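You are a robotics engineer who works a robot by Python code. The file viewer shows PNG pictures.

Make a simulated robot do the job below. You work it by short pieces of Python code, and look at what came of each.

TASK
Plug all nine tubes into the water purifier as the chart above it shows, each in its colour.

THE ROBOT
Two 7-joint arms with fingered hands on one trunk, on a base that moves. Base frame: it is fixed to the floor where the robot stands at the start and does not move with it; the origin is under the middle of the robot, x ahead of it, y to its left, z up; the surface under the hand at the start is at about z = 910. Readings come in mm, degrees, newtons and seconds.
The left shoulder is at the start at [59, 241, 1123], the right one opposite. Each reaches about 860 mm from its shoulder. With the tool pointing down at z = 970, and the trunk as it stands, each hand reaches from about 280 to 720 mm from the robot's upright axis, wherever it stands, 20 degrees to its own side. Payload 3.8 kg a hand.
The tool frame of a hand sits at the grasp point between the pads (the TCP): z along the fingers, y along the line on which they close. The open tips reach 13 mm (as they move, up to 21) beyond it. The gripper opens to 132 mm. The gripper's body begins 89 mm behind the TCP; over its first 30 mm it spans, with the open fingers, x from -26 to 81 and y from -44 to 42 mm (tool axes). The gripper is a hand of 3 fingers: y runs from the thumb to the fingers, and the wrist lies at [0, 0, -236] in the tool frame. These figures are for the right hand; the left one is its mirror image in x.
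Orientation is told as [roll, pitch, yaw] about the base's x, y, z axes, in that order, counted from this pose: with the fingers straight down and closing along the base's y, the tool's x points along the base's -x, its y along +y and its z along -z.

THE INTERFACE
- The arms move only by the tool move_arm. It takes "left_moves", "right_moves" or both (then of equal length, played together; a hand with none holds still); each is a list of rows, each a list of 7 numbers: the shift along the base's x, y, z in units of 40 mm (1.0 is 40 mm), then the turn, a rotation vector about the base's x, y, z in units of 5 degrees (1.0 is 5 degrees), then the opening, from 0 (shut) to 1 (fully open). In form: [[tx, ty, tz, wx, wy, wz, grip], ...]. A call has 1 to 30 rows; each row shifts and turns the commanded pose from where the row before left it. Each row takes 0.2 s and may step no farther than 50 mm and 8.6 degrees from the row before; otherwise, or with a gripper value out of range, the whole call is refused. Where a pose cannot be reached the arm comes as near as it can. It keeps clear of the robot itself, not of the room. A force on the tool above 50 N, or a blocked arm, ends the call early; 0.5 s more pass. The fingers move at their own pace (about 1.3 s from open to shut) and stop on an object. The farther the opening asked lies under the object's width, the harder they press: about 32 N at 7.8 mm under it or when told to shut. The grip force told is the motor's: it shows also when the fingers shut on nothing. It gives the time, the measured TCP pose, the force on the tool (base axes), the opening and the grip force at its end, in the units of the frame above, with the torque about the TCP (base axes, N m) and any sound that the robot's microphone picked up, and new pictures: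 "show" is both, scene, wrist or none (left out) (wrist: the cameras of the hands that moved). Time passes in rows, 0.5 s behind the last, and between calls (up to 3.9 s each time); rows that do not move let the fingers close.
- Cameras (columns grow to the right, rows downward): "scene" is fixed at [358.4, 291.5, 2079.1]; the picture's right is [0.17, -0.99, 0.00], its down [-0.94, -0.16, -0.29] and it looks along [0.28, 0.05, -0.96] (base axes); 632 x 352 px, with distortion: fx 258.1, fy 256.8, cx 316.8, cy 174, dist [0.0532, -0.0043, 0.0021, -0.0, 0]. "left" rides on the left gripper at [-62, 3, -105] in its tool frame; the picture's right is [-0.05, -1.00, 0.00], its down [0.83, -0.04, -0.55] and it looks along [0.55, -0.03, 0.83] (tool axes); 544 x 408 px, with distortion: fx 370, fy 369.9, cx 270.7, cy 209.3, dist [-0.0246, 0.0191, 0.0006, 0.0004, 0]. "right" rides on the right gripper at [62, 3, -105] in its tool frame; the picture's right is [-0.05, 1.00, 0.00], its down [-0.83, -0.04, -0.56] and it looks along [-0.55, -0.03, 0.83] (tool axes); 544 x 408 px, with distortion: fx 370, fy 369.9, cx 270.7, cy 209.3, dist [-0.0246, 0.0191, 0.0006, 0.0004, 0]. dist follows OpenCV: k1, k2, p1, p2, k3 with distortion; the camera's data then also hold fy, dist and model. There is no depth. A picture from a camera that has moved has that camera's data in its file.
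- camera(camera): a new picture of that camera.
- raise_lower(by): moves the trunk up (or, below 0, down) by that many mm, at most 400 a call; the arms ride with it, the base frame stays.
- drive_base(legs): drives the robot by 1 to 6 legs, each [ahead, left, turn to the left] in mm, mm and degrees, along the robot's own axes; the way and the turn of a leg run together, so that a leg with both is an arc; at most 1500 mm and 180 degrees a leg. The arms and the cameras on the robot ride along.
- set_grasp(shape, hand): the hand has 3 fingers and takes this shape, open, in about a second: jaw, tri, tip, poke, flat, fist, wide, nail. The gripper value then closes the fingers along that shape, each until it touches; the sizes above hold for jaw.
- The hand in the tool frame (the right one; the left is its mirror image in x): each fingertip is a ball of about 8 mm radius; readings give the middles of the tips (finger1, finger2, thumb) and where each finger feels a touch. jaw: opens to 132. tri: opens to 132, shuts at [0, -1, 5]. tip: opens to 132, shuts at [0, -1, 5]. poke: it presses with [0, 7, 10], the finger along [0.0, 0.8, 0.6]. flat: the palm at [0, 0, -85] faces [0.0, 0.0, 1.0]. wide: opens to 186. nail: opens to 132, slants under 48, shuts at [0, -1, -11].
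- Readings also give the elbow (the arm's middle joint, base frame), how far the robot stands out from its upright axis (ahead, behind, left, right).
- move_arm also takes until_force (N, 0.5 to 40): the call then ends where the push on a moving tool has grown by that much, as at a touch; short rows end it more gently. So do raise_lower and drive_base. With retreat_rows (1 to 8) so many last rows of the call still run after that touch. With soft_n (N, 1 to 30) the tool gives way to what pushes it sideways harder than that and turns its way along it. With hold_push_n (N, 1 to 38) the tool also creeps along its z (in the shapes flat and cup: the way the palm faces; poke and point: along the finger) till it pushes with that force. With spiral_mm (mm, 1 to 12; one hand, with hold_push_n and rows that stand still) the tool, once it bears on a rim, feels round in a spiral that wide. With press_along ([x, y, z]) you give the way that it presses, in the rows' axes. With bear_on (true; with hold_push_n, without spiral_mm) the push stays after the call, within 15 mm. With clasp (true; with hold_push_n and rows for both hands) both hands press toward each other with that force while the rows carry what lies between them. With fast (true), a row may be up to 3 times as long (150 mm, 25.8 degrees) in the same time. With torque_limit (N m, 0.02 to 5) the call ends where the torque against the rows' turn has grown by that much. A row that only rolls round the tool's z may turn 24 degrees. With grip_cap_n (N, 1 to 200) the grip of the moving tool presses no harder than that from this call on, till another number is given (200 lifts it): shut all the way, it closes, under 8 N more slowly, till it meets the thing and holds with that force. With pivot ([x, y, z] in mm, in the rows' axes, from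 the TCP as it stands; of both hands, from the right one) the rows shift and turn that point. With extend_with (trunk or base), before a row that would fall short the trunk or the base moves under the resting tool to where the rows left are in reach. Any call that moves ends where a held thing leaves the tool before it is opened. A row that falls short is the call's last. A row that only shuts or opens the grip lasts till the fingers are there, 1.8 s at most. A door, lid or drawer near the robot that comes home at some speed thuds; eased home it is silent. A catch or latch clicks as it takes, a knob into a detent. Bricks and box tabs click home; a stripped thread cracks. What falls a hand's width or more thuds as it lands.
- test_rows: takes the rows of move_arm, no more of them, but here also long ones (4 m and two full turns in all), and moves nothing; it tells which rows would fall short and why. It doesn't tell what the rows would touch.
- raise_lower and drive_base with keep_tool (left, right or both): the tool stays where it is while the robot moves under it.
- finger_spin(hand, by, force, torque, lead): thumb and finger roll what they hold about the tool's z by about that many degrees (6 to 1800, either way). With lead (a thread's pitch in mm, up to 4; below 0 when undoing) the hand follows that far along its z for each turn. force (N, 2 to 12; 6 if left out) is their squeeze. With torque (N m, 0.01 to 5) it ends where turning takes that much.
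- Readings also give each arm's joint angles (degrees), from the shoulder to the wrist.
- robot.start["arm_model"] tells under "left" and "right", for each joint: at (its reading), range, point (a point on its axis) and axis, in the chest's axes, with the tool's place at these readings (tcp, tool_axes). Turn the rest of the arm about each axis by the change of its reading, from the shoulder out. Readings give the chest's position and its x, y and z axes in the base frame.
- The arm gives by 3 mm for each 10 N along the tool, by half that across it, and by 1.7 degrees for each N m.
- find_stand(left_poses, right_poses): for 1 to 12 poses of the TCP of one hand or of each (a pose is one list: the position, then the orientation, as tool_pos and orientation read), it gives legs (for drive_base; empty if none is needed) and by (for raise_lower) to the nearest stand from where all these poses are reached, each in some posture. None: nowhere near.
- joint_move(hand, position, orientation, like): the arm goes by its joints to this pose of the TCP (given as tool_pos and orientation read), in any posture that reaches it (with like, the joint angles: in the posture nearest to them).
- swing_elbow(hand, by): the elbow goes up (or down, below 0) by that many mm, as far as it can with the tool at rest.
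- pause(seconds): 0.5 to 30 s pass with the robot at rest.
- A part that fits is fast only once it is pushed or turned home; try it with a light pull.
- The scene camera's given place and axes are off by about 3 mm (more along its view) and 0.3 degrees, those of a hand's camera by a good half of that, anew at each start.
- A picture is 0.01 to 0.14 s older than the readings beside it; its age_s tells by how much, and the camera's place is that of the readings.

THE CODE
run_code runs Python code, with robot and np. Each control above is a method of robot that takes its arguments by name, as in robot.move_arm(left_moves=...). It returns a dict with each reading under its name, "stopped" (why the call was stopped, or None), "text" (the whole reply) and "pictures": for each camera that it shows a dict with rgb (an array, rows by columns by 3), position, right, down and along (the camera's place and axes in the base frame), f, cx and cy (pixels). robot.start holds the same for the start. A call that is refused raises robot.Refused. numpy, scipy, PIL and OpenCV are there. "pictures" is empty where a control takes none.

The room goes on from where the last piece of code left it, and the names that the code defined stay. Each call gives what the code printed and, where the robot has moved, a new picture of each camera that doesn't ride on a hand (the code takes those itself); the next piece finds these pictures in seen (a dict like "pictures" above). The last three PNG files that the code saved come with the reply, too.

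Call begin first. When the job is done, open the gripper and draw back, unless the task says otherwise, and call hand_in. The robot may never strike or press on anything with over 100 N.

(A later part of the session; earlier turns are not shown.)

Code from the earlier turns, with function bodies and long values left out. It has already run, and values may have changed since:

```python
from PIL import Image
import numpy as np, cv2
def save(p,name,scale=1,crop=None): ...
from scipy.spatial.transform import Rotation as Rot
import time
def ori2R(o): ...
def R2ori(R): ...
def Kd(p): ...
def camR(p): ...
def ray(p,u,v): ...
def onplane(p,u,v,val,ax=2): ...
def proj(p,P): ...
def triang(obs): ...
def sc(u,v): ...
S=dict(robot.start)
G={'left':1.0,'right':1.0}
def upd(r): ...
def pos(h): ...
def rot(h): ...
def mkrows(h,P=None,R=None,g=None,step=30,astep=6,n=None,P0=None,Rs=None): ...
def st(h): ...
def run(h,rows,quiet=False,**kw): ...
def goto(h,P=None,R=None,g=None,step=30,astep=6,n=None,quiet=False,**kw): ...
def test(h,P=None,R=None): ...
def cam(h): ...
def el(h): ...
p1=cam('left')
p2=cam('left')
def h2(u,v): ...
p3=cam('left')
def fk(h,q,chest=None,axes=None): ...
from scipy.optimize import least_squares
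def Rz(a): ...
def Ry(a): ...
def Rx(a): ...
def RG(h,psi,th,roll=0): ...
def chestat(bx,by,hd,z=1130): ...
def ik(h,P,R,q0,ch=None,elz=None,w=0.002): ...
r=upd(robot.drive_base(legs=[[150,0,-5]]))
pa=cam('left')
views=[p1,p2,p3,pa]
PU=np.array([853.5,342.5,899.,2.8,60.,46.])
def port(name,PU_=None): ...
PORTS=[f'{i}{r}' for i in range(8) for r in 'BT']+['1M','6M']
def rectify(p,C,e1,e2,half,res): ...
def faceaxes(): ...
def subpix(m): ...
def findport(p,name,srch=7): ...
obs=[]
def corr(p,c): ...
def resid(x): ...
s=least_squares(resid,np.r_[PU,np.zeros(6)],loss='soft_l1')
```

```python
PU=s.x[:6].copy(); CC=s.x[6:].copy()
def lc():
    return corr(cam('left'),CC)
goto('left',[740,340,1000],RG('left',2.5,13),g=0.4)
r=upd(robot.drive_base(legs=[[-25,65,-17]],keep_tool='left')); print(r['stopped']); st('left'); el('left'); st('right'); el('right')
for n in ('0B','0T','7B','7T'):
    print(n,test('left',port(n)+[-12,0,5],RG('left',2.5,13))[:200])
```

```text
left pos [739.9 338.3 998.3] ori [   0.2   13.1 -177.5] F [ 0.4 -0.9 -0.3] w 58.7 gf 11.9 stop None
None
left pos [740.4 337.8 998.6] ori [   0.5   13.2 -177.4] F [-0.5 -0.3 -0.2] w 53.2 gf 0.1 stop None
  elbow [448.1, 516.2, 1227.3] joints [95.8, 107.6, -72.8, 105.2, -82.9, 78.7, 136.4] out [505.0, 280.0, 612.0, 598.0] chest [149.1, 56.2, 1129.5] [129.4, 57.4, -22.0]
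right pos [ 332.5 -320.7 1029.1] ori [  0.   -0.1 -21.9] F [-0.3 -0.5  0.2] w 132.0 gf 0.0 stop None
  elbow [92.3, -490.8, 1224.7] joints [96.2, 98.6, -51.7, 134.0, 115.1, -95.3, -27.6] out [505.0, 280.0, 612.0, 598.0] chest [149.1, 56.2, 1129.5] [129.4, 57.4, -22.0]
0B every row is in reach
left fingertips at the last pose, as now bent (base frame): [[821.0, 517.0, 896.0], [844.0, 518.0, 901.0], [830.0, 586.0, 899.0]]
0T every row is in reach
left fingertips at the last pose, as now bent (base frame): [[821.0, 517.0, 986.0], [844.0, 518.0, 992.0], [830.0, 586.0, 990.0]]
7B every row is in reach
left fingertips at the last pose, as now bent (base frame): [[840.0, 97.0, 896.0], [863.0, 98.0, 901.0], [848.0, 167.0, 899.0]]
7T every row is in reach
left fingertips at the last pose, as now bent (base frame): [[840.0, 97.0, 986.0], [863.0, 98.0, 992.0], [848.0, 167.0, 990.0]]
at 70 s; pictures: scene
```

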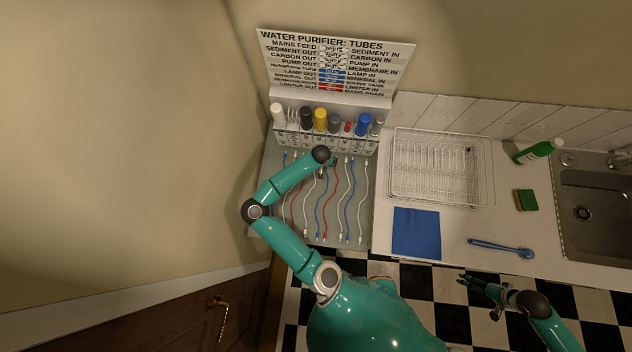

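```python
from scipy.optimize import minimize
from scipy.ndimage import map_coordinates
DIM=dict(ls=15.5,rs=3.17,lb=22.,rb=7.3,lc=6.,rc=5.2,rc2=4.6)
def fproj(p,P):
    Q=(P-p['position'])@np.array([p['right'],p['down'],p['along']]).T
    x=Q[:,0]/Q[:,2];y=Q[:,1]/Q[:,2];r2=x*x+y*y;k1,k2,q1,q2,_=p['dist'];f=1+k1*r2+k2*r2*r2
    return np.c_[p['f']*(x*f+2*q1*x*y+q2*(r2+2*x*x))+p['cx'],p['fy']*(y*f+q1*(r2+2*y*y)+2*q2*x*y)+p['cy']]
def plugpts(p,O,a,D=None,vis=True):
    D=D or DIM; c=np.array(p['position'])-O; cs=c@a; cp=c-cs*a; d=np.linalg.norm(cp); e1=cp/d; e2=np.cross(a,e1)
    P=[];T=[];W=[]
    for s0,s1,r0,r1,n in [(0.7,D['ls']-D['rs'],D['rs'],D['rs'],12),(-D['lb']+1,-1,D['rb'],D['rb'],16),(-D['lb']-D['lc']+.7,-D['lb']-.7,D['rc2'],D['rc'],5)]:
        s_=np.linspace(s0,s1,n);r=np.linspace(r0,r1,n);ca=r0/d;sa=np.sqrt(1-ca*ca)
        for sg in (1,-1):
            P.append(O+s_[:,None]*a+r[:,None]*(ca*e1+sg*sa*e2));T.append(np.tile(a,(n,1)));W.append(np.ones(n))
    for s_,r,w in [(0,D['rb']-.3,1),(-D['lb'],D['rb']-.3,.7),(-D['lb'],D['rc'],.7),(-D['lb']-D['lc'],D['rc2'],.5)]:
        t=np.radians(np.linspace(-70,70,9))[:,None]
        P.append(O+s_*a+r*(np.cos(t)*e1+np.sin(t)*e2));T.append(-np.sin(t)*e1+np.cos(t)*e2);W.append(np.full(9,w))
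    Ct=O+(D['ls']-D['rs'])*a;v=p['position']-Ct;v/=np.linalg.norm(v);f1=a-(a@v)*v;f1/=np.linalg.norm(f1);f2=np.cross(v,f1)
    t=np.radians(np.linspace(-75,75,9))[:,None]
    P.append(Ct+D['rs']*(np.cos(t)*f1+np.sin(t)*f2));T.append(-np.sin(t)*f1+np.cos(t)*f2);W.append(np.full(9,1.5))
    P=np.vstack(P);T=np.vstack(T);W=np.concatenate(W)
    if vis:
        V=p['position']-P;V/=np.linalg.norm(V,axis=1)[:,None]
        X=P[:,None]+V[:,None]*np.arange(1,25,1.)[None,:,None]-O; s_=X@a; rr=np.linalg.norm(X-s_[...,None]*a,axis=2)
        W=W*~(((s_<0)&(s_>-D['lb'])&(rr<D['rb']-.6)).any(1))
    return P,T,W
def grads(p,sig):
    im=np.sqrt(p['rgb'].astype(np.float32)/255); im=cv2.GaussianBlur(im,(0,0),sig)
    return cv2.Sobel(im,cv2.CV_32F,1,0)/8*sig,cv2.Sobel(im,cv2.CV_32F,0,1)/8*sig
def bil(im,uv):
    u=np.clip(uv[:,0],0,im.shape[1]-1.001);v=np.clip(uv[:,1],0,im.shape[0]-1.001);i=u.astype(int);j=v.astype(int);a=(u-i)[:,None];b=(v-j)[:,None]
    return (im[j,i]*(1-a)+im[j,i+1]*a)*(1-b)+(im[j+1,i]*(1-a)+im[j+1,i+1]*a)*b
def escore(p,g,O,a,W,D=None):
    P,T,_=plugpts(p,O,a,D,vis=False); uv=fproj(p,P); t=fproj(p,P+T*.3)-uv; t/=np.linalg.norm(t,axis=1)[:,None]+1e-9
    gx=bil(g[0],uv);gy=bil(g[1],uv)
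    e=np.linalg.norm(-gx*t[:,1:2]+gy*t[:,0:1],axis=1); et=np.linalg.norm(gx*t[:,0:1]+gy*t[:,1:2],axis=1)
    return (W*(np.sqrt(e+.002)-.5*np.sqrt(et+.002))).sum()/W.sum()
def adir(yaw,pit=0):
    y=np.radians(yaw);q=np.radians(pit);return np.array([np.cos(y)*np.cos(q),np.sin(y)*np.cos(q),np.sin(q)])
ZP=869.
def fitmat(p,O,yaw,rng=6,yr=12,z=None):
    z=ZP if z is None else z
    O=np.array([O[0],O[1],z]);W=plugpts(p,O,adir(yaw))[2];g=grads(p,1.6);c=[]
    for dx in np.arange(-rng,rng+.1,2):
        for dy in np.arange(-rng,rng+.1,1.5):
            for da in np.arange(-yr,yr+.1,6):
                c.append((escore(p,g,O+adir(yaw)*dx+adir(yaw+90)*dy,adir(yaw+da),W),*(O+adir(yaw)*dx+adir(yaw+90)*dy)[:2],yaw+da))
    c.sort(reverse=True);g=grads(p,.9);best=None
    for x in c[:4]:
        x=np.array(x[1:]); r=minimize(lambda x:-escore(p,g,np.array([x[0],x[1],z]),adir(x[2]),W),x,method='Nelder-Mead',options=dict(initial_simplex=np.vstack([x,x+np.diag([1,.7,3])]),xatol=.03,fatol=1e-5))
        if best is None or r.fun<best.fun: best=r
    return np.array([best.x[0],best.x[1],z]),best.x[2],-best.fun
def overlay(p,plugs=(),marks=(),name='b.png',ctr=None,half=80,sc=5,ret=False):
    if ctr is None: ctr=fproj(p,np.array([plugs[0][0]]))[0]
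    u0=int(np.clip(ctr[0]-half,0,544-2*half));v0=int(np.clip(ctr[1]-half,0,408-2*half))
    im=cv2.resize(p['rgb'][v0:v0+2*half,u0:u0+2*half],None,fx=sc,fy=sc,interpolation=cv2.INTER_CUBIC)
    im=(255*(im/255.)**.75).astype(np.uint8)
    for O,a in plugs:
        P,T,W=plugpts(p,O,a)
        for (u,v),w in zip(fproj(p,P),W):
            if w>0: cv2.circle(im,(int((u-u0+.5)*sc),int((v-v0+.5)*sc)),1,(255,255,0),-1)
    for X in marks:
        u,v=fproj(p,np.array([X]))[0]; cv2.drawMarker(im,(int((u-u0+.5)*sc),int((v-v0+.5)*sc)),(255,0,255),cv2.MARKER_CROSS,12,1)
    im=im[::-1,::-1].copy()
    if ret: return im
    Image.fromarray(im).save(name)
def show(p,name='a.png',sc=2):
    im=(255*(p['rgb']/255.)**.8).astype(np.uint8)[::-1,::-1]
    Image.fromarray(im).resize((544*sc,408*sc),Image.BICUBIC).save(name)
def px(u,v,sc=2): return 543-((u+.5)/sc-.5),407-((v+.5)/sc-.5)
goto('left',[795,330,925],RG('left',2.5,13),g=0.4); el('left')
pa=lc(); show(pa)
t0=time.time(); f=fitmat(pa,[809,329],2.5); print(f,time.time()-t0)
overlay(pa,[(f[0],adir(f[1]))])
```

```text
left pos [795.7 330.8 925.8] ori [   0.    13.  -177.4] F [-0.2  0.3 -1. ] w 53.2 gf 0.0 stop None
  elbow [495.8, 490.9, 1196.5] joints [89.5, 96.9, -75.7, 93.3, -87.2, 70.9, 133.7] out [559.0, 280.0, 602.0, 598.0] chest [149.3, 56.0, 1129.5] [129.4, 57.3, -21.9]
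(array([807.6, 328.1, 869. ]), np.float64(3.166458331325746), np.float64(0.22498130005821113)) 0.4454352855682373
at 71 s; pictures: scene, a.png, b.png
```

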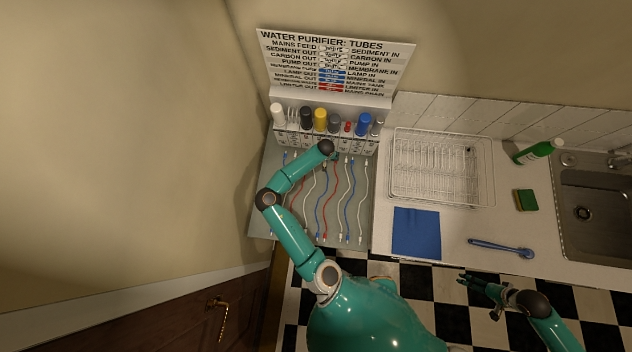

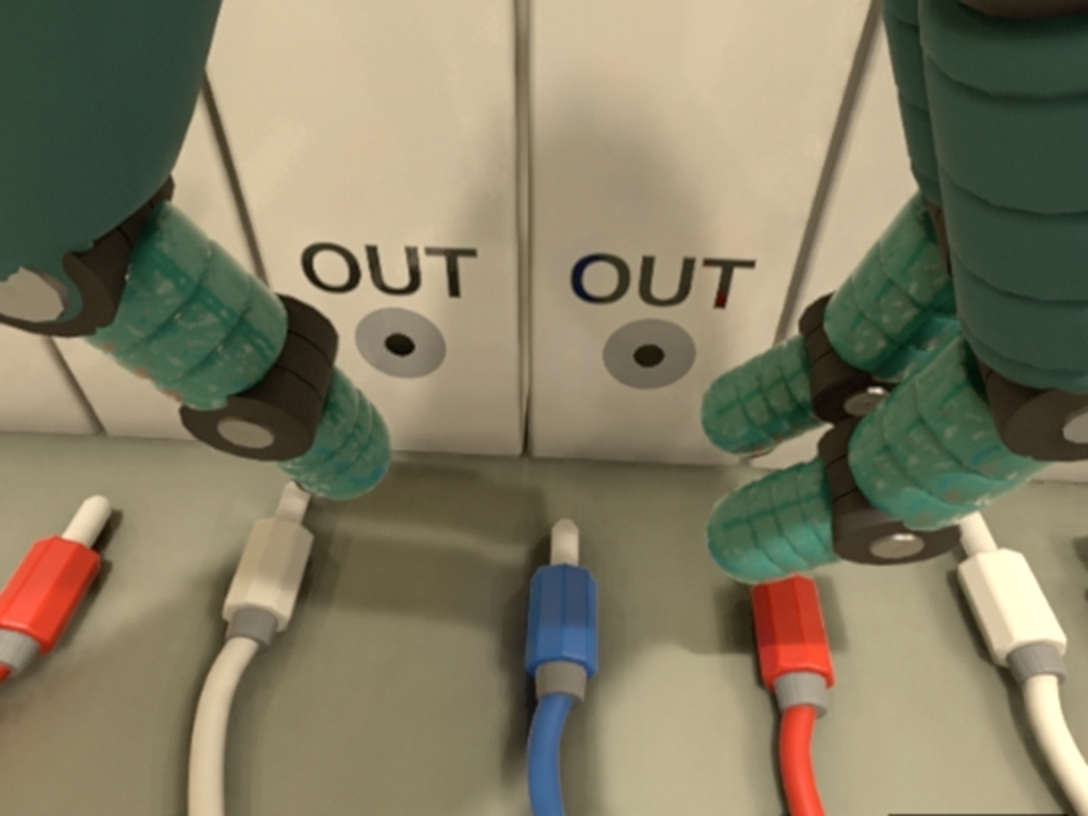

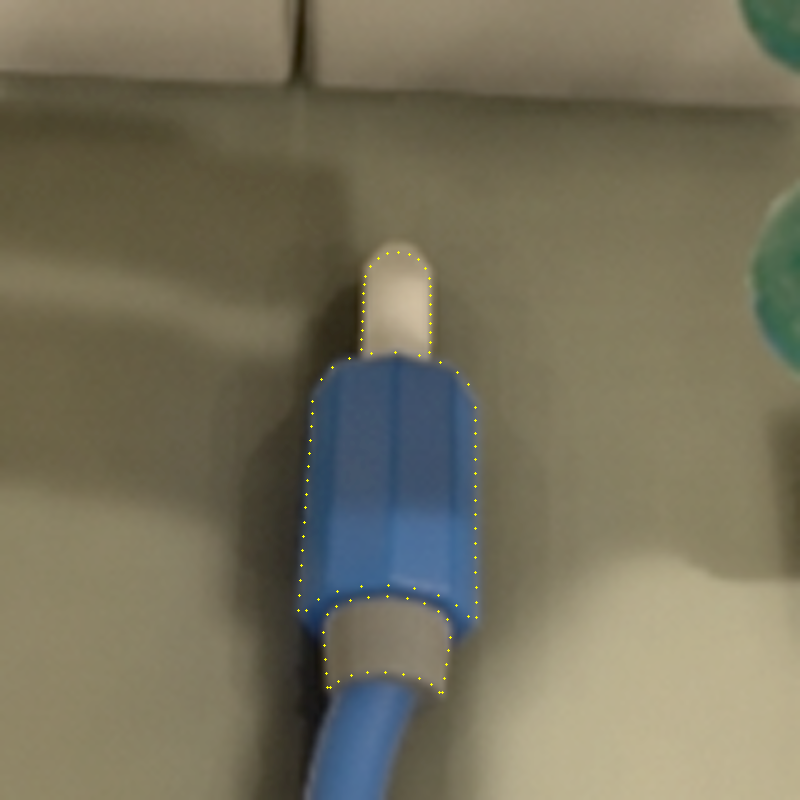

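```python
vs=[pa,corr(views[6],CC),corr(views[3],CC),corr(p1,CC),corr(p2,CC)]
gs=[grads(p,1.0) for p in vs]
O0=f[0];Ws=[plugpts(p,O0,adir(3))[2] for p in vs]
def cost(x):
    D=dict(DIM,ls=x[4],lb=x[5],rb=x[6],lc=x[7])
    return -sum(escore(p,g,x[:3],adir(x[3]),W,D) for p,g,W in zip(vs,gs,Ws))
x=np.r_[O0,3,16.5,22,7.3,6]
r=minimize(cost,x,method='Nelder-Mead',options=dict(initial_simplex=np.vstack([x,x+np.diag([1,1,1,2,1,1,.3,.5])]),maxfev=1500)); print(r.x,r.fun)
O,yaw=f[0],f[1]
R=RG('left',yaw,13)
goto('left',O+adir(yaw)*-16+[0,0,25],R,g=0.25)
goto('left',pos('left')+[0,0,-25],R,step=2,until_force=2); print(S['text'])
def tips(h='left'): return pos(h)+np.array(S[h+'_fingertips'])@rot(h).T
print(tips())
show(lc())
```

```text
[810.4 327.7 863.8   3.3  17.3  22.4   7.6   6.9] -0.9791035407597997
left pos [792.7 326.9 892.7] ori [   0.    13.1 -176.9] F [ 0.4  0.  -0.3] w 34.6 gf 10.5 stop None
left pos [791.  326.5 877.7] ori [   0.1   13.1 -176.9] F [-0.6  0.1  1.3] w 32.4 gf 0.1 stop stopped in row 11 (left hand): the force on the tool changed by as much as was asked; the commanded pose now lies on the row's line, as far along as the tool got
t: 74.8
left_tool_pos: [791.0, 326.5, 877.7]
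left_orientation: [0.1, 13.1, -176.9]
left_force: [-0.6, 0.1, 1.3]
left_ft_torque: [-0.05, 0.06, 0.0]
left_gripper_width: 32.4
left_gripper_force: 0.1
left_shape: jaw
left_fingertips: [[-12.2, 25.0, 5.2], [11.1, 23.6, 5.1], [-0.4, -24.7, 4.5]]
left_touch: [[-15.6, 23.7, 13.4], -, -]
left_joint angles: [84.7, 94.9, -77.1, 94.8, -90.3, 64.8, 137.6]
left_elbow: [500.2, 490.8, 1184.4]
right_tool_pos: [332.7, -320.8, 1029.0]
right_orientation: [0.0, -0.1, -21.9]
right_force: [0.9, -1.4, 0.5]
right_ft_torque: [0.04, 0.01, 0.03]
right_gripper_width: 132.0
right_gripper_force: 0.0
right_shape: jaw
right_fingertips: [[12.1, 74.3, 4.9], [-11.9, 73.9, 5.1], [-0.1, -75.3, 4.2]]
right_joint angles: [96.2, 98.6, -51.7, 134.0, 115.1, -95.3, -27.6]
right_elbow: [92.3, -490.8, 1224.7]
left joints allow a turn about the tool's z of: [310.0, -30.0]
trunk travel left (down, up): [-427.0, 54.0]
robot x, y, heading: [129.4, 57.3, -21.9]
stands out: [554.0, 280.0, 602.0, 599.0]
chest position: [149.2, 56.0, 1129.5]
chest axes: [[0.8744, -0.3505, -0.3355], [0.3721, 0.9282, 0.0001], [0.3113, -0.1249, 0.9421]]
stops so far: 1
stopped in row 11 (left hand): the force on the tool changed by as much as was asked; the commanded pose now lies on the row's line, as far along as the tool got
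[[781.7 300.9 869.9]
 [804.2 303.6 875.3]
 [790.3 351.2 873.2]]
at 75 s; pictures: scene, a.png
```

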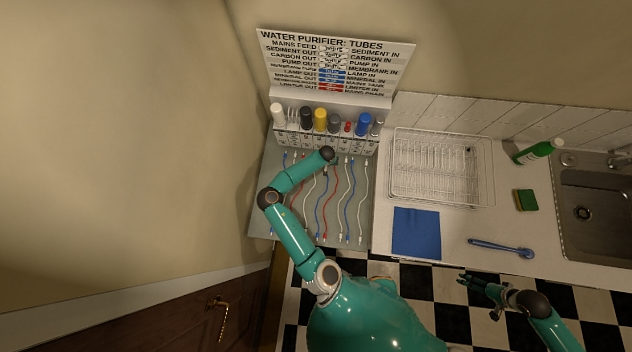

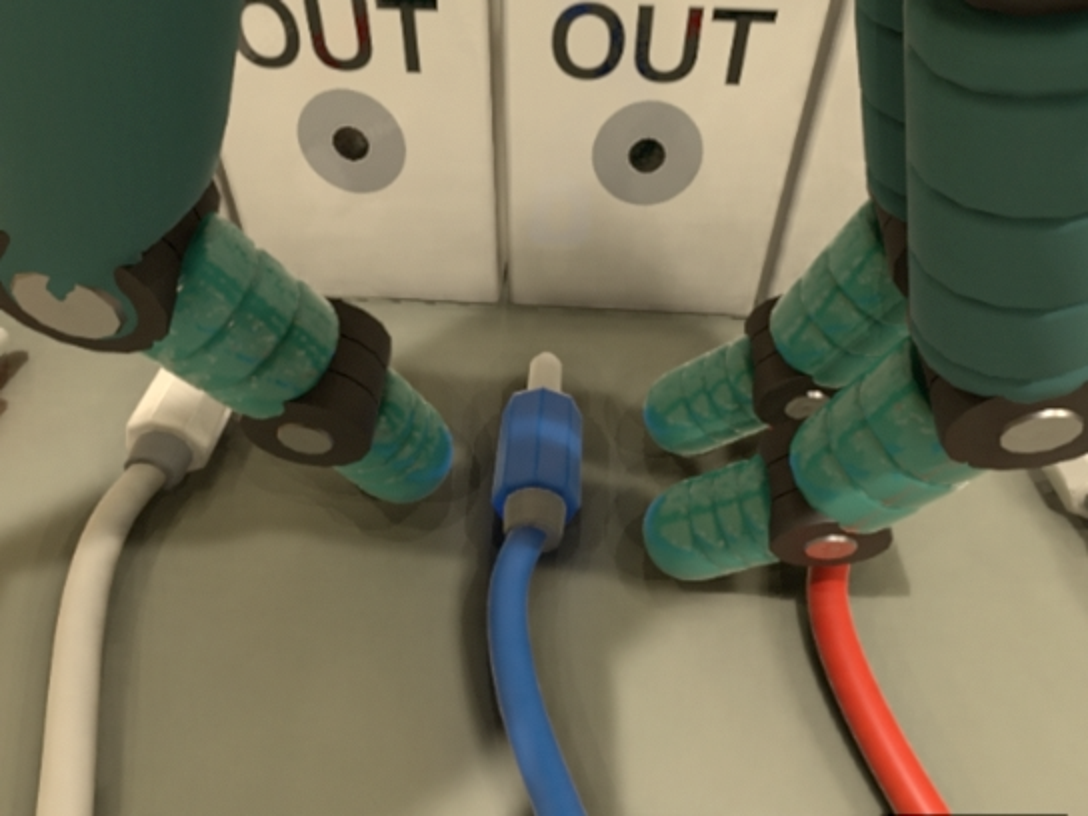

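```python
DIM.update(ls=16.5,rb=7.4); ZP=868.
pa=lc(); O,yaw,sc_=fitmat(pa,O,yaw); print(O,yaw,sc_)
def tipmarks(p):
    out=[]
    for c in tips():
        v=p['position']-c;v/=np.linalg.norm(v);a=np.cross(v,[0,0,1]);a/=np.linalg.norm(a);b=np.cross(v,a)
        out+=[c+8*(np.cos(t)*a+np.sin(t)*b) for t in np.radians(np.arange(0,360,30))]
    return out
overlay(pa,[(O,adir(yaw))],tipmarks(pa),half=110,sc=4)
def fine(P,R,g=None,tol=0.5,it=4,h='left',**kw):
    for i in range(it):
        goto(h,P,R,g,quiet=True,**kw)
        if S['stopped']: break
        if np.linalg.norm(pos(h)-P)<tol: break
    st(h)
print(onplane(pa,*px(505,304),PU[0],0))
```

```text
[806.4 327.4 868. ] 3.3288299844894027 0.22080388487191493
[851.4 341.2 859.9]
at 75 s; pictures: b.png
```

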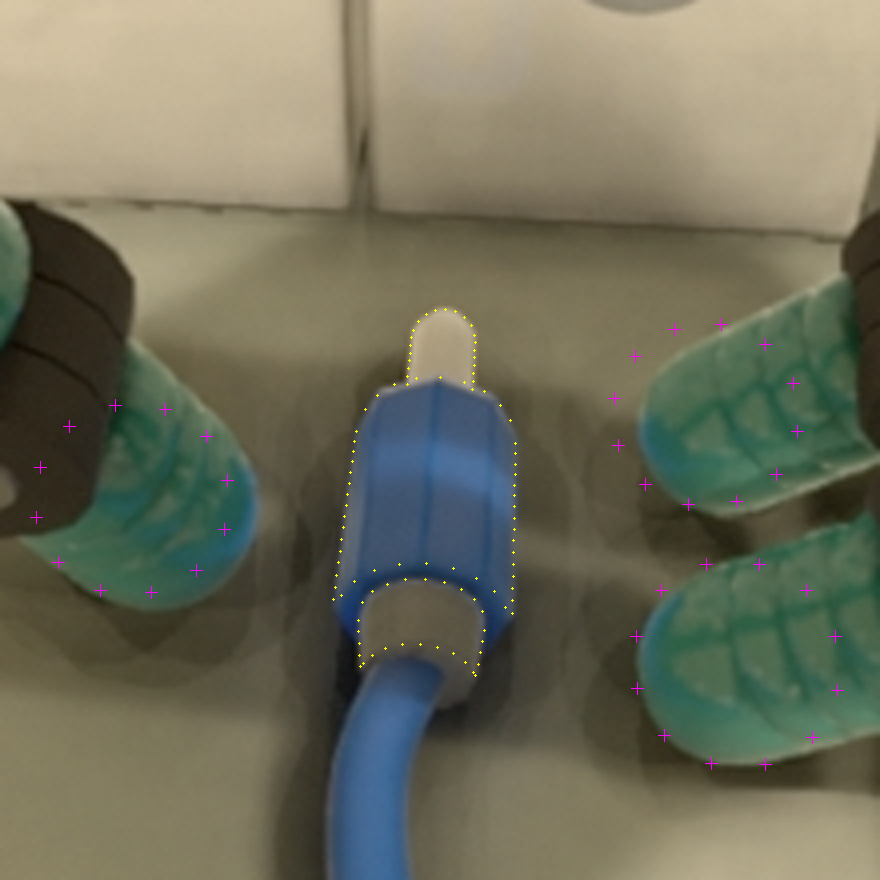

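```python
GPT=np.array([0,-0.5,4.8])
def graspPose(O,yaw,back=19,th=13,roll=-4.5,z=872.3):
    R=RG('left',yaw,th,roll); GP=O-adir(yaw)*back; GP[2]=z
    return GP-R@GPT,R
P,R=graspPose(O,yaw,18.5)
goto('left',P+[0,0,3],R,g=0.2)
fine(P,R,step=2); print(tips())
run('left',[[0,0,0,0,0,0,0.0]],grip_cap_n=15); print(S['left_fingertips'],S.get('left_touch')); print(tips())
pa=lc(); overlay(pa,[(O,adir(yaw))],half=110,sc=4)
```

```text
left pos [787.6 327.  880.6] ori [   4.6   12.7 -175.4] F [-0.1 -0.6  1.3] w 18.7 gf 0.0 stop None
left pos [787.2 327.2 878.3] ori [   4.5   13.4 -175.3] F [-0.3 -0.5  2.5] w 27.2 gf 0.0 stop None
[[778.1 304.4 872.2]
 [801.7 307.3 878.2]
 [786.9 349.7 872.7]]
left pos [787.5 324.9 877.7] ori [   4.8   13.3 -175.4] F [ 0.7 -2.2  4.1] w 6.2 gf 5.0 stop None
[[-12.1, 10.3, 6.4], [12.3, 12.2, 6.4], [-0.3, -16.0, 4.8]] [[-16.3, 9.5, 15.4], None, [-0.7, -7.6, 8.3]]
[[777.9 313.3 869.5]
 [801.7 313.3 875.3]
 [787.4 340.5 871.7]]
at 80 s; pictures: scene, b.png
```

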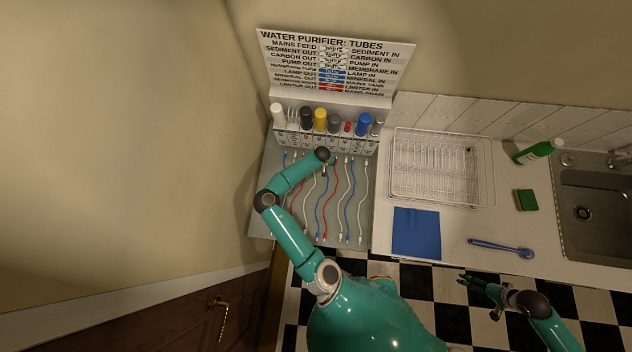

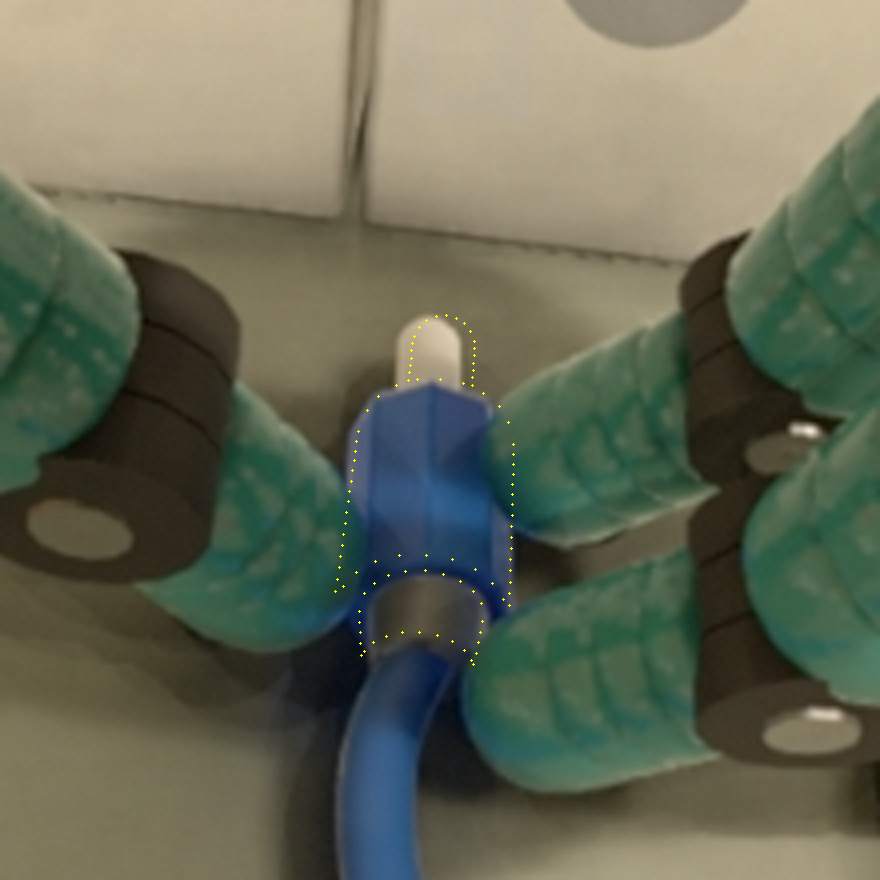

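```python
def gs_(): print('  tips',S['left_fingertips'],'touch',S.get('left_touch'),'T',S['left_ft_torque'])
run('left',[[0,0,0,0,0,0,0.0]]*3); gs_()
ims=[overlay(lc(),ctr=(268,190),half=80,sc=3,ret=True)]
goto('left',pos('left')+[0,0,4],step=1); gs_()
ims.append(overlay(lc(),ctr=(268,190),half=80,sc=3,ret=True))
goto('left',pos('left')+[0,0,16],step=3); gs_()
ims.append(overlay(lc(),ctr=(268,190),half=80,sc=3,ret=True))
Image.fromarray(np.hstack(ims)).save('b.png')
```

```text
left pos [786.8 326.2 877.2] ori [   4.7   13.4 -175.4] F [-0.4 -0.4  3.4] w 6.3 gf 5.1 stop None
  tips [[-12.0, 8.8, 5.0], [12.7, 9.7, 4.3], [-0.2, -14.1, 4.3]] touch [[-7.9, 4.0, 8.1], [11.6, 5.3, 8.3], [0.3, -8.4, 7.3]] T [0.02, -0.03, -0.03]
left pos [787.8 325.9 879.3] ori [   4.6   13.3 -175.4] F [-0.2 -0.7 -0.3] w 6.7 gf 5.1 stop None
  tips [[-12.0, 8.8, 5.0], [12.7, 9.7, 4.3], [-0.2, -14.1, 4.3]] touch [[-8.3, 4.4, 6.7], [9.8, 4.8, 9.1], [0.1, -8.5, 7.1]] T [0.0, 0.0, 0.01]
left pos [787.9 325.4 889.7] ori [   4.6   13.3 -175.4] F [-0.2  0.3  0.6] w 0.2 gf 6.3 stop stopped in row 6 (left hand): the held thing left the tool; the commanded pose is now the measured one
  tips [[-11.8, 4.9, 5.1], [12.6, 4.3, 4.3], [-0.1, -9.0, 4.0]] touch [[-8.3, 4.4, 6.7], [9.8, 4.8, 9.1], [0.1, -8.5, 7.1]] T [0.03, -0.01, 0.0]
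at 83 s; pictures: scene, b.png
```

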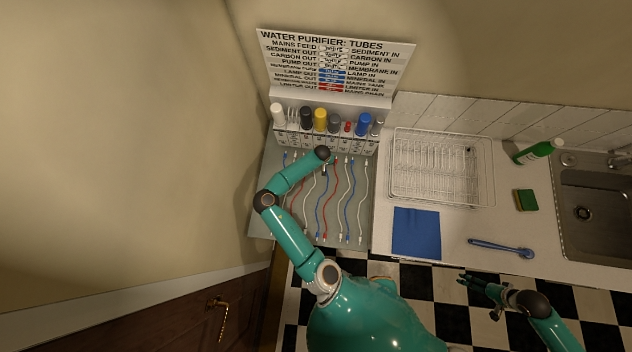

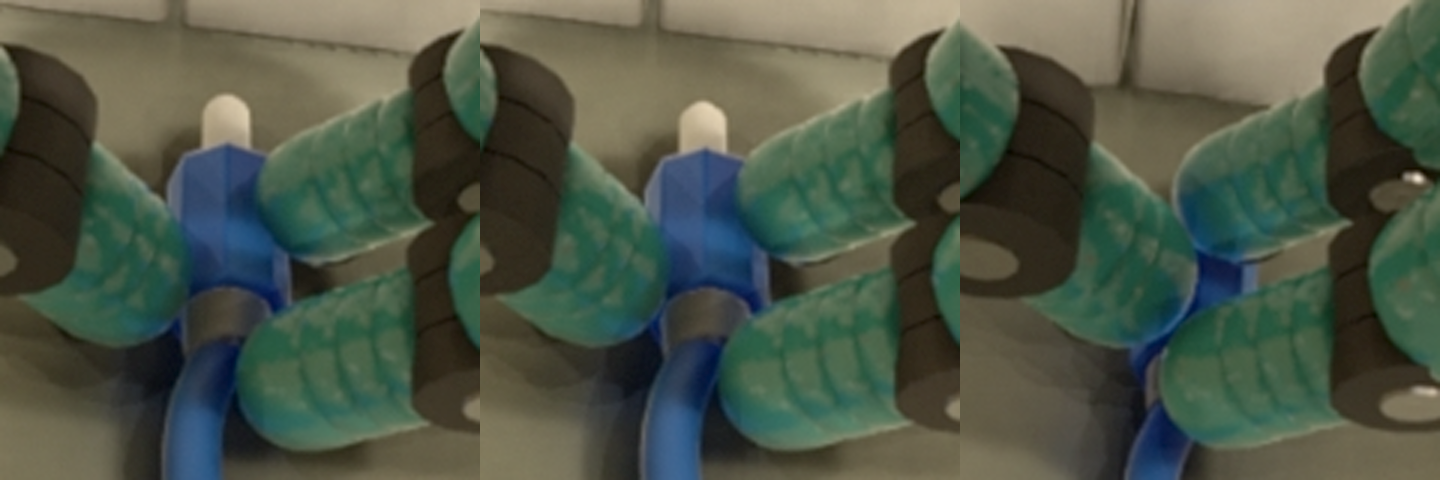

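```python
goto('left',pos('left')+[-10,0,50],g=0.1)
upd(robot.set_grasp(shape='nail',hand='left')); G['left']=1
run('left',[[0,0,0,0,0,0,0.22]]); gs_()
pa=lc(); O,yaw,sc_=fitmat(pa,O,yaw); print(O,yaw,sc_)
GPT=np.array([0,-0.8,-11.3])
P,R=graspPose(O,yaw,18,th=10,roll=-3,z=885)
fine(P,R); print(tips())
pa=lc(); O,yaw,sc_=fitmat(pa,O,yaw); print(O,yaw,sc_)
show(pa)
goto('left',pos('left')+[0,0,-20],R,step=1.5,until_force=2); gs_(); print(tips())
pa=lc(); show(pa,'b.png')
```

```text
left pos [778.4 324.3 939.4] ori [   4.8   13.3 -175.3] F [-0.1  0.6 -0.3] w 10.9 gf 0.1 stop None
left pos [778.9 324.4 938. ] ori [   4.6   13.2 -175.4] F [ 0.4  0.7 -0.2] w 30.0 gf 0.0 stop None
  tips [[-12.2, 22.7, -10.7], [11.9, 22.8, -10.8], [0.1, -24.0, -11.7]] touch [[-8.3, 4.4, 6.7], [9.8, 4.8, 9.1], [0.1, -8.5, 7.1]] T [0.02, -0.02, -0.01]
[811.2 323.7 868. ] 1.5738579756778428 0.24197445456909134
left pos [795.3 322.5 873.7] ori [   3.1   10.  -177.8] F [ 0.   0.2 -0.3] w 29.9 gf 0.0 stop None
[[782.1 299.9 883.3]
 [805.8 300.7 887.6]
 [792.7 347.  883.9]]
[808.6 324.8 868. ] 1.712003592370123 0.24005343409059982
left pos [795.  322.7 863.6] ori [   3.2   10.  -178.4] F [-1.1  0.3  1.1] w 29.9 gf 0.1 stop stopped in row 11 (left hand): the force on the tool changed by as much as was asked; the commanded pose now lies on the row's line, as far along as the tool got
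  tips [[-12.2, 22.7, -10.7], [11.9, 22.8, -10.8], [0.1, -24.0, -11.7]] touch [[-12.0, 45.0, -8.6], None, None] T [0.0, 0.0, 0.02]
[[781.5 300.2 873.3]
 [805.2 300.8 877.5]
 [792.6 347.3 873.8]]
at 92 s; pictures: scene, a.png, b.png
```

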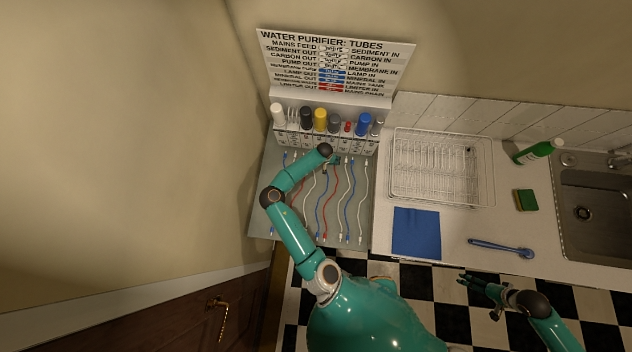

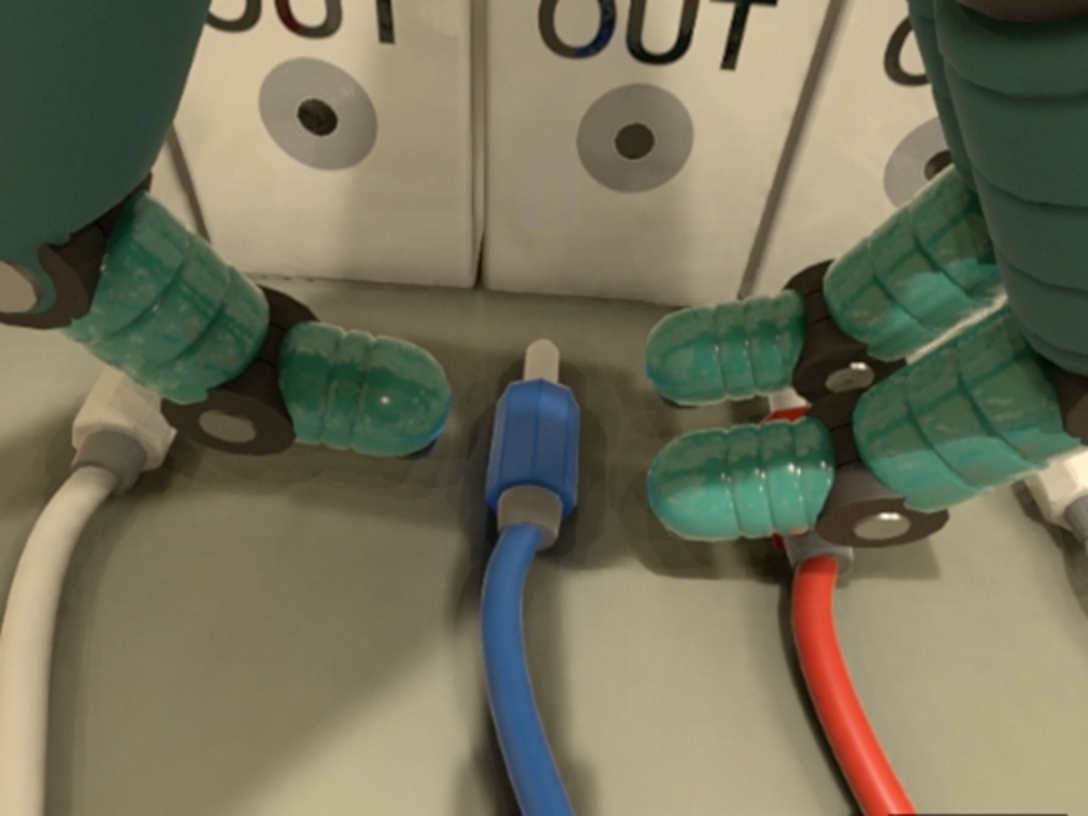

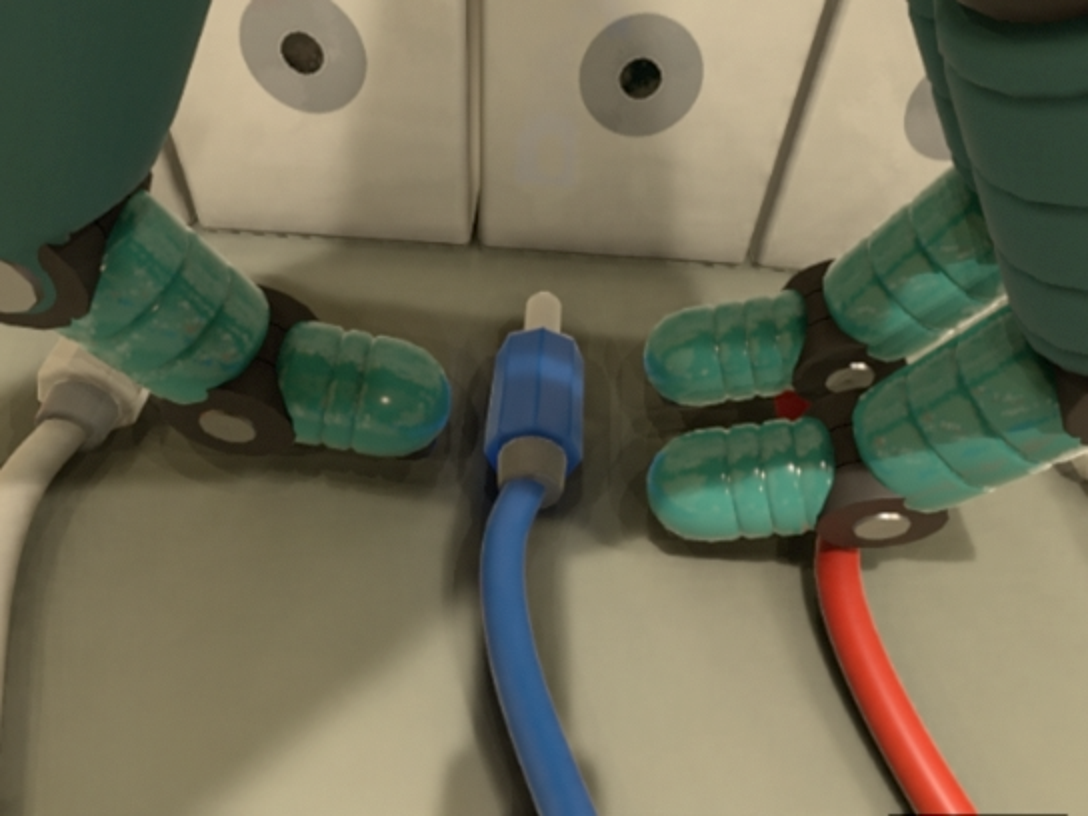

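```python
goto('left',[760,345,925],RG('left',2.5,8))
upd(robot.set_grasp(shape='jaw',hand='left')); G['left']=1
run('left',[[0,0,0,0,0,0,0.1]])
nx,ey,ez=faceaxes()
GPT=np.array([0,-0.5,4.8])
for th,nm in ((0,'3B'),(5,'3B'),(0,'3T')):
    R=RG('left',2.5,th); C=port(nm)
    goto('left',C-nx*65-R@GPT,R,quiet=True)
    goto('left',C-nx*15-R@GPT,R,step=2,until_force=2)
    gp=pos('left')+rot('left')@GPT
    print(th,nm,'dist',(C-gp)@nx,'T',S['left_ft_torque'],S.get('left_touch'),[l for l in S['text'].split('\n') if 'touch' in l]); el('left')
    goto('left',pos('left')-nx*30,quiet=True)
```

```text
left pos [759.8 344.3 922.3] ori [   0.1    8.  -177.4] F [-0.3  0.3 -0.2] w 29.5 gf 0.1 stop None
left pos [759.6 344.2 922.4] ori [   0.1    7.9 -177.4] F [ 0.6 -0.3  0.5] w 12.8 gf 0.0 stop None
left pos [822.4 369.9 902.8] ori [  -0.2    0.1 -177.2] F [-1.5  0.1  0.2] w 12.8 gf 0.0 stop stopped in row 20 (left hand): the force on the tool changed by as much as was asked; the commanded pose now lies on the row's line, as far along as the tool got
0 3B dist 27.73226882847968 T [0.0, -0.08, -0.02] [[-12.0, 45.0, -8.6], None, None] []
  elbow [534.5, 452.5, 1162.9] joints [86.1, 85.5, -71.4, 65.6, -80.4, 83.8, 114.8] out [571.0, 280.0, 601.0, 599.0] chest [148.6, 55.3, 1131.6] [129.4, 57.3, -22.0]
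left pos [830.1 368.8 903.5] ori [  -0.1    4.8 -177.7] F [-1.2  0.4 -1.2] w 13.3 gf 0.1 stop stopped in row 26 (left hand): the force on the tool changed by as much as was asked; the commanded pose now lies on the row's line, as far along as the tool got
5 3B dist 19.69072802672484 T [-0.01, -0.01, -0.04] [None, [17.5, 14.1, 6.4], None] ['left_touch: [-, [17.5, 14.1, 6.4], -]']
  elbow [527.0, 462.1, 1168.4] joints [84.5, 87.5, -69.9, 69.8, -82.4, 79.3, 116.8] out [576.0, 280.0, 602.0, 599.0] chest [148.5, 55.4, 1131.6] [129.4, 57.3, -21.9]
left pos [828.7 370.8 995.8] ori [  -0.1    0.3 -177.5] F [-1.1  0.2  0. ] w 13.2 gf 0.0 stop stopped in row 24 (left hand): the force on the tool changed by as much as was asked; the commanded pose now lies on the row's line, as far along as the tool got
0 3T dist 21.379194852101566 T [0.02, -0.06, -0.03] [None, [20.6, 41.0, -47.9], None] ['left_touch: [-, [20.6, 41.0, -47.9], -]']
  elbow [540.9, 441.0, 1189.6] joints [94.3, 84.9, -65.7, 59.9, -84.2, 97.1, 112.4] out [577.0, 280.0, 604.0, 599.0] chest [148.6, 55.4, 1131.6] [129.4, 57.3, -21.9]
at 118 s; pictures: scene
```

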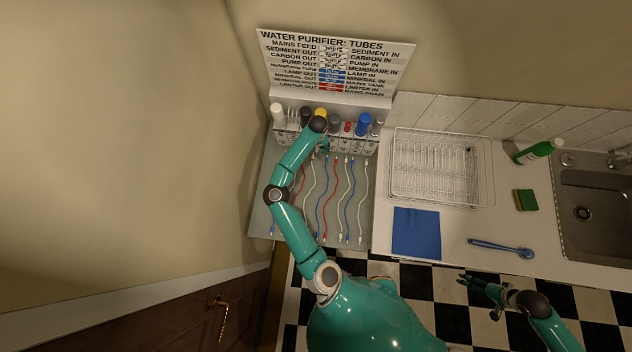

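```python
ZP=867.6
def near(p,half=80,sc=3,plugs=(),marks=()): return overlay(p,plugs,marks,ctr=(268,190),half=half,sc=sc,ret=True)
def strip(ims,name='b.png'): Image.fromarray(np.hstack(ims)).save(name)
P,R=graspPose(O,yaw,17,th=5,roll=-2,z=886)
goto('left',P+[-10,0,30],R,g=0.2,quiet=True)
fine(P,R)
pa=lc(); O,yaw,sc_=fitmat(pa,O,yaw); print(O,yaw,sc_)
P,R=graspPose(O,yaw,17,th=5,roll=-2,z=873)
fine(P,R)
pa=lc(); O,yaw,sc_=fitmat(pa,O,yaw); print(O,yaw,sc_); ims=[near(pa,plugs=[(O,adir(yaw))])]
P,R=graspPose(O,yaw,17,th=5,roll=-2,z=864)
goto('left',P,R,step=1,until_force=2); gs_(); print(tips())
run('left',[[0,0,0,0,0,0,0.0]]*6,grip_cap_n=15,hold_push_n=3); gs_(); print(tips())
ims.append(near(lc()))
goto('left',pos('left')+[0,0,15],step=2); gs_()
ims.append(near(lc())); strip(ims)
```

```text
left pos [791.9 326.4 893. ] ori [   2.1    5.2 -177.8] F [-0.1 -0.5  0.1] w 25.6 gf 0.0 stop None
[810.3 323.8 867.6] 1.6546958175703477 0.22959966364305123
left pos [793.6 325.3 877.9] ori [   2.2    5.2 -178.3] F [-0.5  0.2 -0.7] w 25.6 gf 0.0 stop None
[808.8 323.9 867.6] 1.6640921713598904 0.24394669375671513
left pos [791.5 322.5 875.9] ori [   2.1    5.2 -177.9] F [-0.4  0.1  0.6] w 26.4 gf 0.1 stop stopped in row 7 (left hand): the force on the tool changed by as much as was asked; the commanded pose now lies on the row's line, as far along as the tool got
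  tips [[-12.1, 21.3, 4.9], [11.7, 20.7, 4.5], [0.8, -22.2, 3.8]] touch [None, None, [-4.5, -25.1, 14.6]] T [-0.01, 0.0, 0.01]
[[780.6 300.6 870.7]
 [804.2 302.1 873.2]
 [791.9 344.6 871.4]]
left pos [791.8 323.  875.6] ori [   2.2    5.3 -177.9] F [-1.2  0.4  2. ] w 7.2 gf 14.8 stop None
  tips [[-12.3, 10.2, 5.4], [12.5, 12.5, 6.8], [0.1, -12.3, 4.0]] touch [[-9.2, 5.5, 6.9], [11.2, 6.6, 6.9], [0.4, -6.3, 5.9]] T [0.01, 0.05, 0.02]
[[780.4 312.2 869.5]
 [805.3 310.7 870.5]
 [791.9 335.1 871.2]]
left pos [791.7 322.9 888.3] ori [   2.2    5.3 -177.8] F [ 0.1 -0.5 -0.5] w 6.0 gf 10.5 stop None
  tips [[-12.3, 10.2, 5.4], [12.5, 12.5, 6.8], [0.4, -13.1, 3.5]] touch [[-9.2, 4.8, 7.2], [11.0, 5.7, 6.0], [0.0, -6.9, 5.9]] T [0.02, 0.01, 0.01]
at 130 s; pictures: scene, b.png
```

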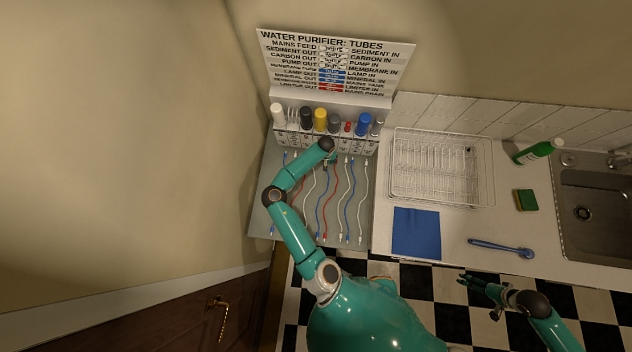

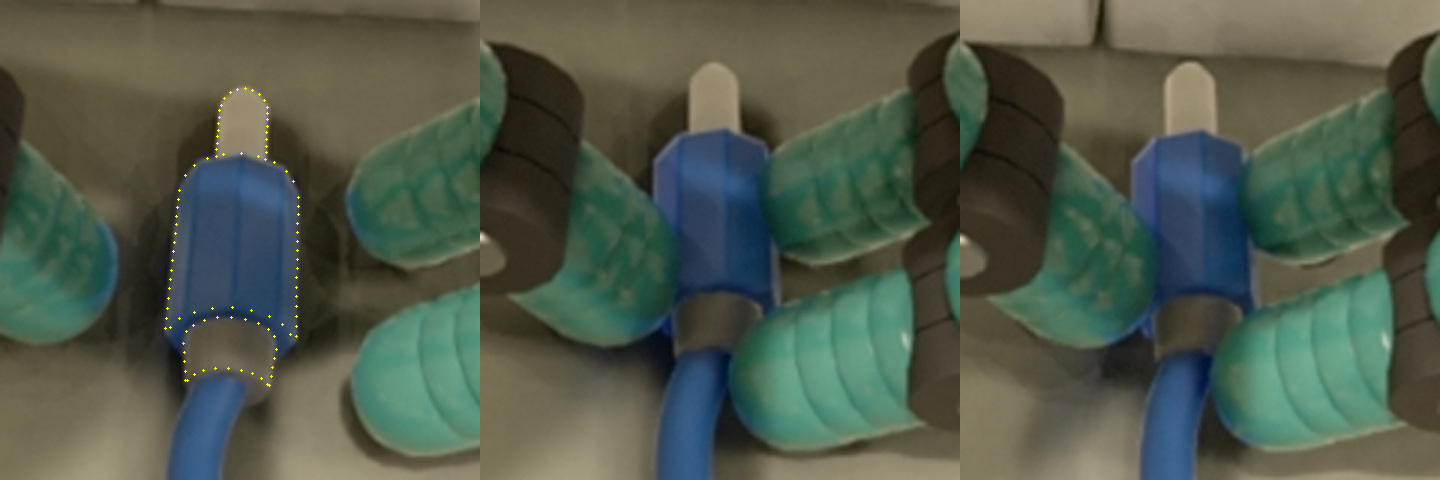

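```python
def fingermask(p):
    im=cv2.GaussianBlur(p['rgb'].astype(np.float32),(0,0),1)
    r,g,b=im[...,0],im[...,1],im[...,2]
    m=((g>r*1.18)&(g>b*0.98)).astype(np.uint8)
    m=cv2.morphologyEx(m,cv2.MORPH_OPEN,np.ones((5,5),np.uint8)); m=cv2.morphologyEx(m,cv2.MORPH_CLOSE,np.ones((7,7),np.uint8))
    return cv2.dilate(m,np.ones((7,7),np.uint8))
def fitfree(p,O,a,sig=(3,3,.7,6,5),back=17,srch=(10,5,3,2)):
    # free fit about a prior; parameters: along, left, up, yaw, pitch at the pinch point
    y0=np.degrees(np.arctan2(a[1],a[0]));q0=np.degrees(np.arcsin(a[2]));l=adir(y0+90);up=np.cross(a,l);C0=O-back*a
    def pose(x):
        b=adir(y0+x[3],q0+x[4]); return C0+x[0]*a+x[1]*l+x[2]*up+back*b,b
    fm=fingermask(p); g=grads(p,.9); g2=grads(p,1.6); sig=np.array(sig,float)
    def wts(x):
        P,T,W=plugpts(p,*pose(x)); uv=fproj(p,P); return W*(bil(fm[...,None].astype(np.float32),uv)[:,0]<.3)
    c=[];W=wts(np.zeros(5))
    for d0 in np.arange(-1.4,1.41,.47)*sig[0]:
        for d1 in np.arange(-1.,1.01,.33)*sig[1]:
            for d3 in np.arange(-1.4,1.41,.47)*sig[3]:
                x=np.array([d0,d1,0,d3,0]); c.append((escore(p,g2,*pose(x),W)-.002*((x/sig)**2).sum(),*x))
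    x=np.array(max(c)[1:])
    for rg in srch[1:]:
        P,T,_=plugpts(p,*pose(x)); W=wts(x); uv=fproj(p,P); t=fproj(p,P+T*.3)-uv; t/=np.linalg.norm(t,axis=1)[:,None]; n=np.c_[-t[:,1],t[:,0]]
        ds=np.arange(-rg,rg+.01,.2); E=[]
        for d in ds:
            q=uv+n*d; E.append(np.linalg.norm(bil(g[0],q)*n[:,:1]+bil(g[1],q)*n[:,1:],axis=1)*np.exp(-.5*(d/rg/1.3)**2))
        E=np.array(E); k=E.argmax(0); e=E.max(0); W=W*(k>0)*(k<len(ds)-1)*np.clip(e/.025,0,1); tgt=uv+n*ds[k][:,None]
        def f(x):
            P,_,_=plugpts(p,*pose(x),vis=False); d=((fproj(p,P)-tgt)*n).sum(1)
            return np.r_[np.sqrt(W)*np.sign(d)*np.sqrt(np.log1p((d/.8)**2))*.45,x/sig]
        r=least_squares(f,x); x=r.x
    return *pose(x),x,float(W.sum())
def totool(O,a): return rot('left').T@(O-pos('left')),rot('left').T@a
def fromtool(Ot,at): return pos('left')+rot('left')@Ot,rot('left')@at
def ang(a): return np.array([np.degrees(np.arctan2(a[1],a[0])),np.degrees(np.arcsin(a[2]))])
a=adir(yaw); Ot=R.T@(a*17+np.array([0,0,867.6-870.8]))+GPT; at=R.T@a
pa=lc(); O1,a1,x,w=fitfree(pa,*fromtool(Ot,at)); print(x,w,ang(a1)); ims=[near(pa,plugs=[(O1,a1)])]
Ot,at=totool(O1,a1); print(Ot,at*100)
def aimpose(name,gap,off=(0,0),minth=4.5,roll=0,yawoff=0,pitoff=0):
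    # pose of the TCP that puts the stem's tip gap mm before the port, along its axis
    R=RG('left',PU[3],5,roll)
    for _ in range(3):
        y,q=ang(R@at); R=Rz(PU[3]+yawoff-y)@R; R=Rot.from_rotvec(adir(PU[3]+90)*np.radians(q-pitoff)).as_matrix()@R
    th=np.degrees(np.arcsin(R[:,2]@nx))
    if th<minth: R=Rot.from_rotvec(-ey*np.radians(minth-th)).as_matrix()@R
    return port(name)-nx*gap+ey*off[0]+ez*off[1]-R@(Ot+at*DIM['ls']),R
P,R=aimpose('3B',8); print(R2ori(R))
goto('left',[795,335,905],step=10,quiet=True)
fine(P,R,step=10); gs_()
pa=lc(); O1,a1,x,w=fitfree(pa,*fromtool(Ot,at),sig=(2,2,.5,4,3)); print(x,w,ang(a1)); ims.append(near(pa,plugs=[(O1,a1)],marks=[port('3B')]))
strip(ims); show(pa)
```

```text
[ 0.2 -1.8 -0.   3.   2.9] 50.745894521219356 [5.  3.2]
[16.9  0.3  8.7] [99.8 -5.   3.5]
[  0.    4.5 179.7]
left pos [808.6 371.5 904.6] ori [ -0.3   4.3 179.7] F [-0.1  0.  -0.3] w 5.9 gf 10.6 stop None
  tips [[-12.3, 10.2, 5.4], [12.5, 12.5, 6.8], [0.4, -11.9, 4.1]] touch [[-8.2, 5.9, 7.0], [10.8, 5.8, 6.6], [1.0, -6.5, 5.9]] T [-0.03, 0.02, -0.02]
[-0.8 -0.7 -0.1  4.2 -0.3] 51.662643425184 [6.8 2. ]
at 135 s; pictures: scene, b.png, a.png
```

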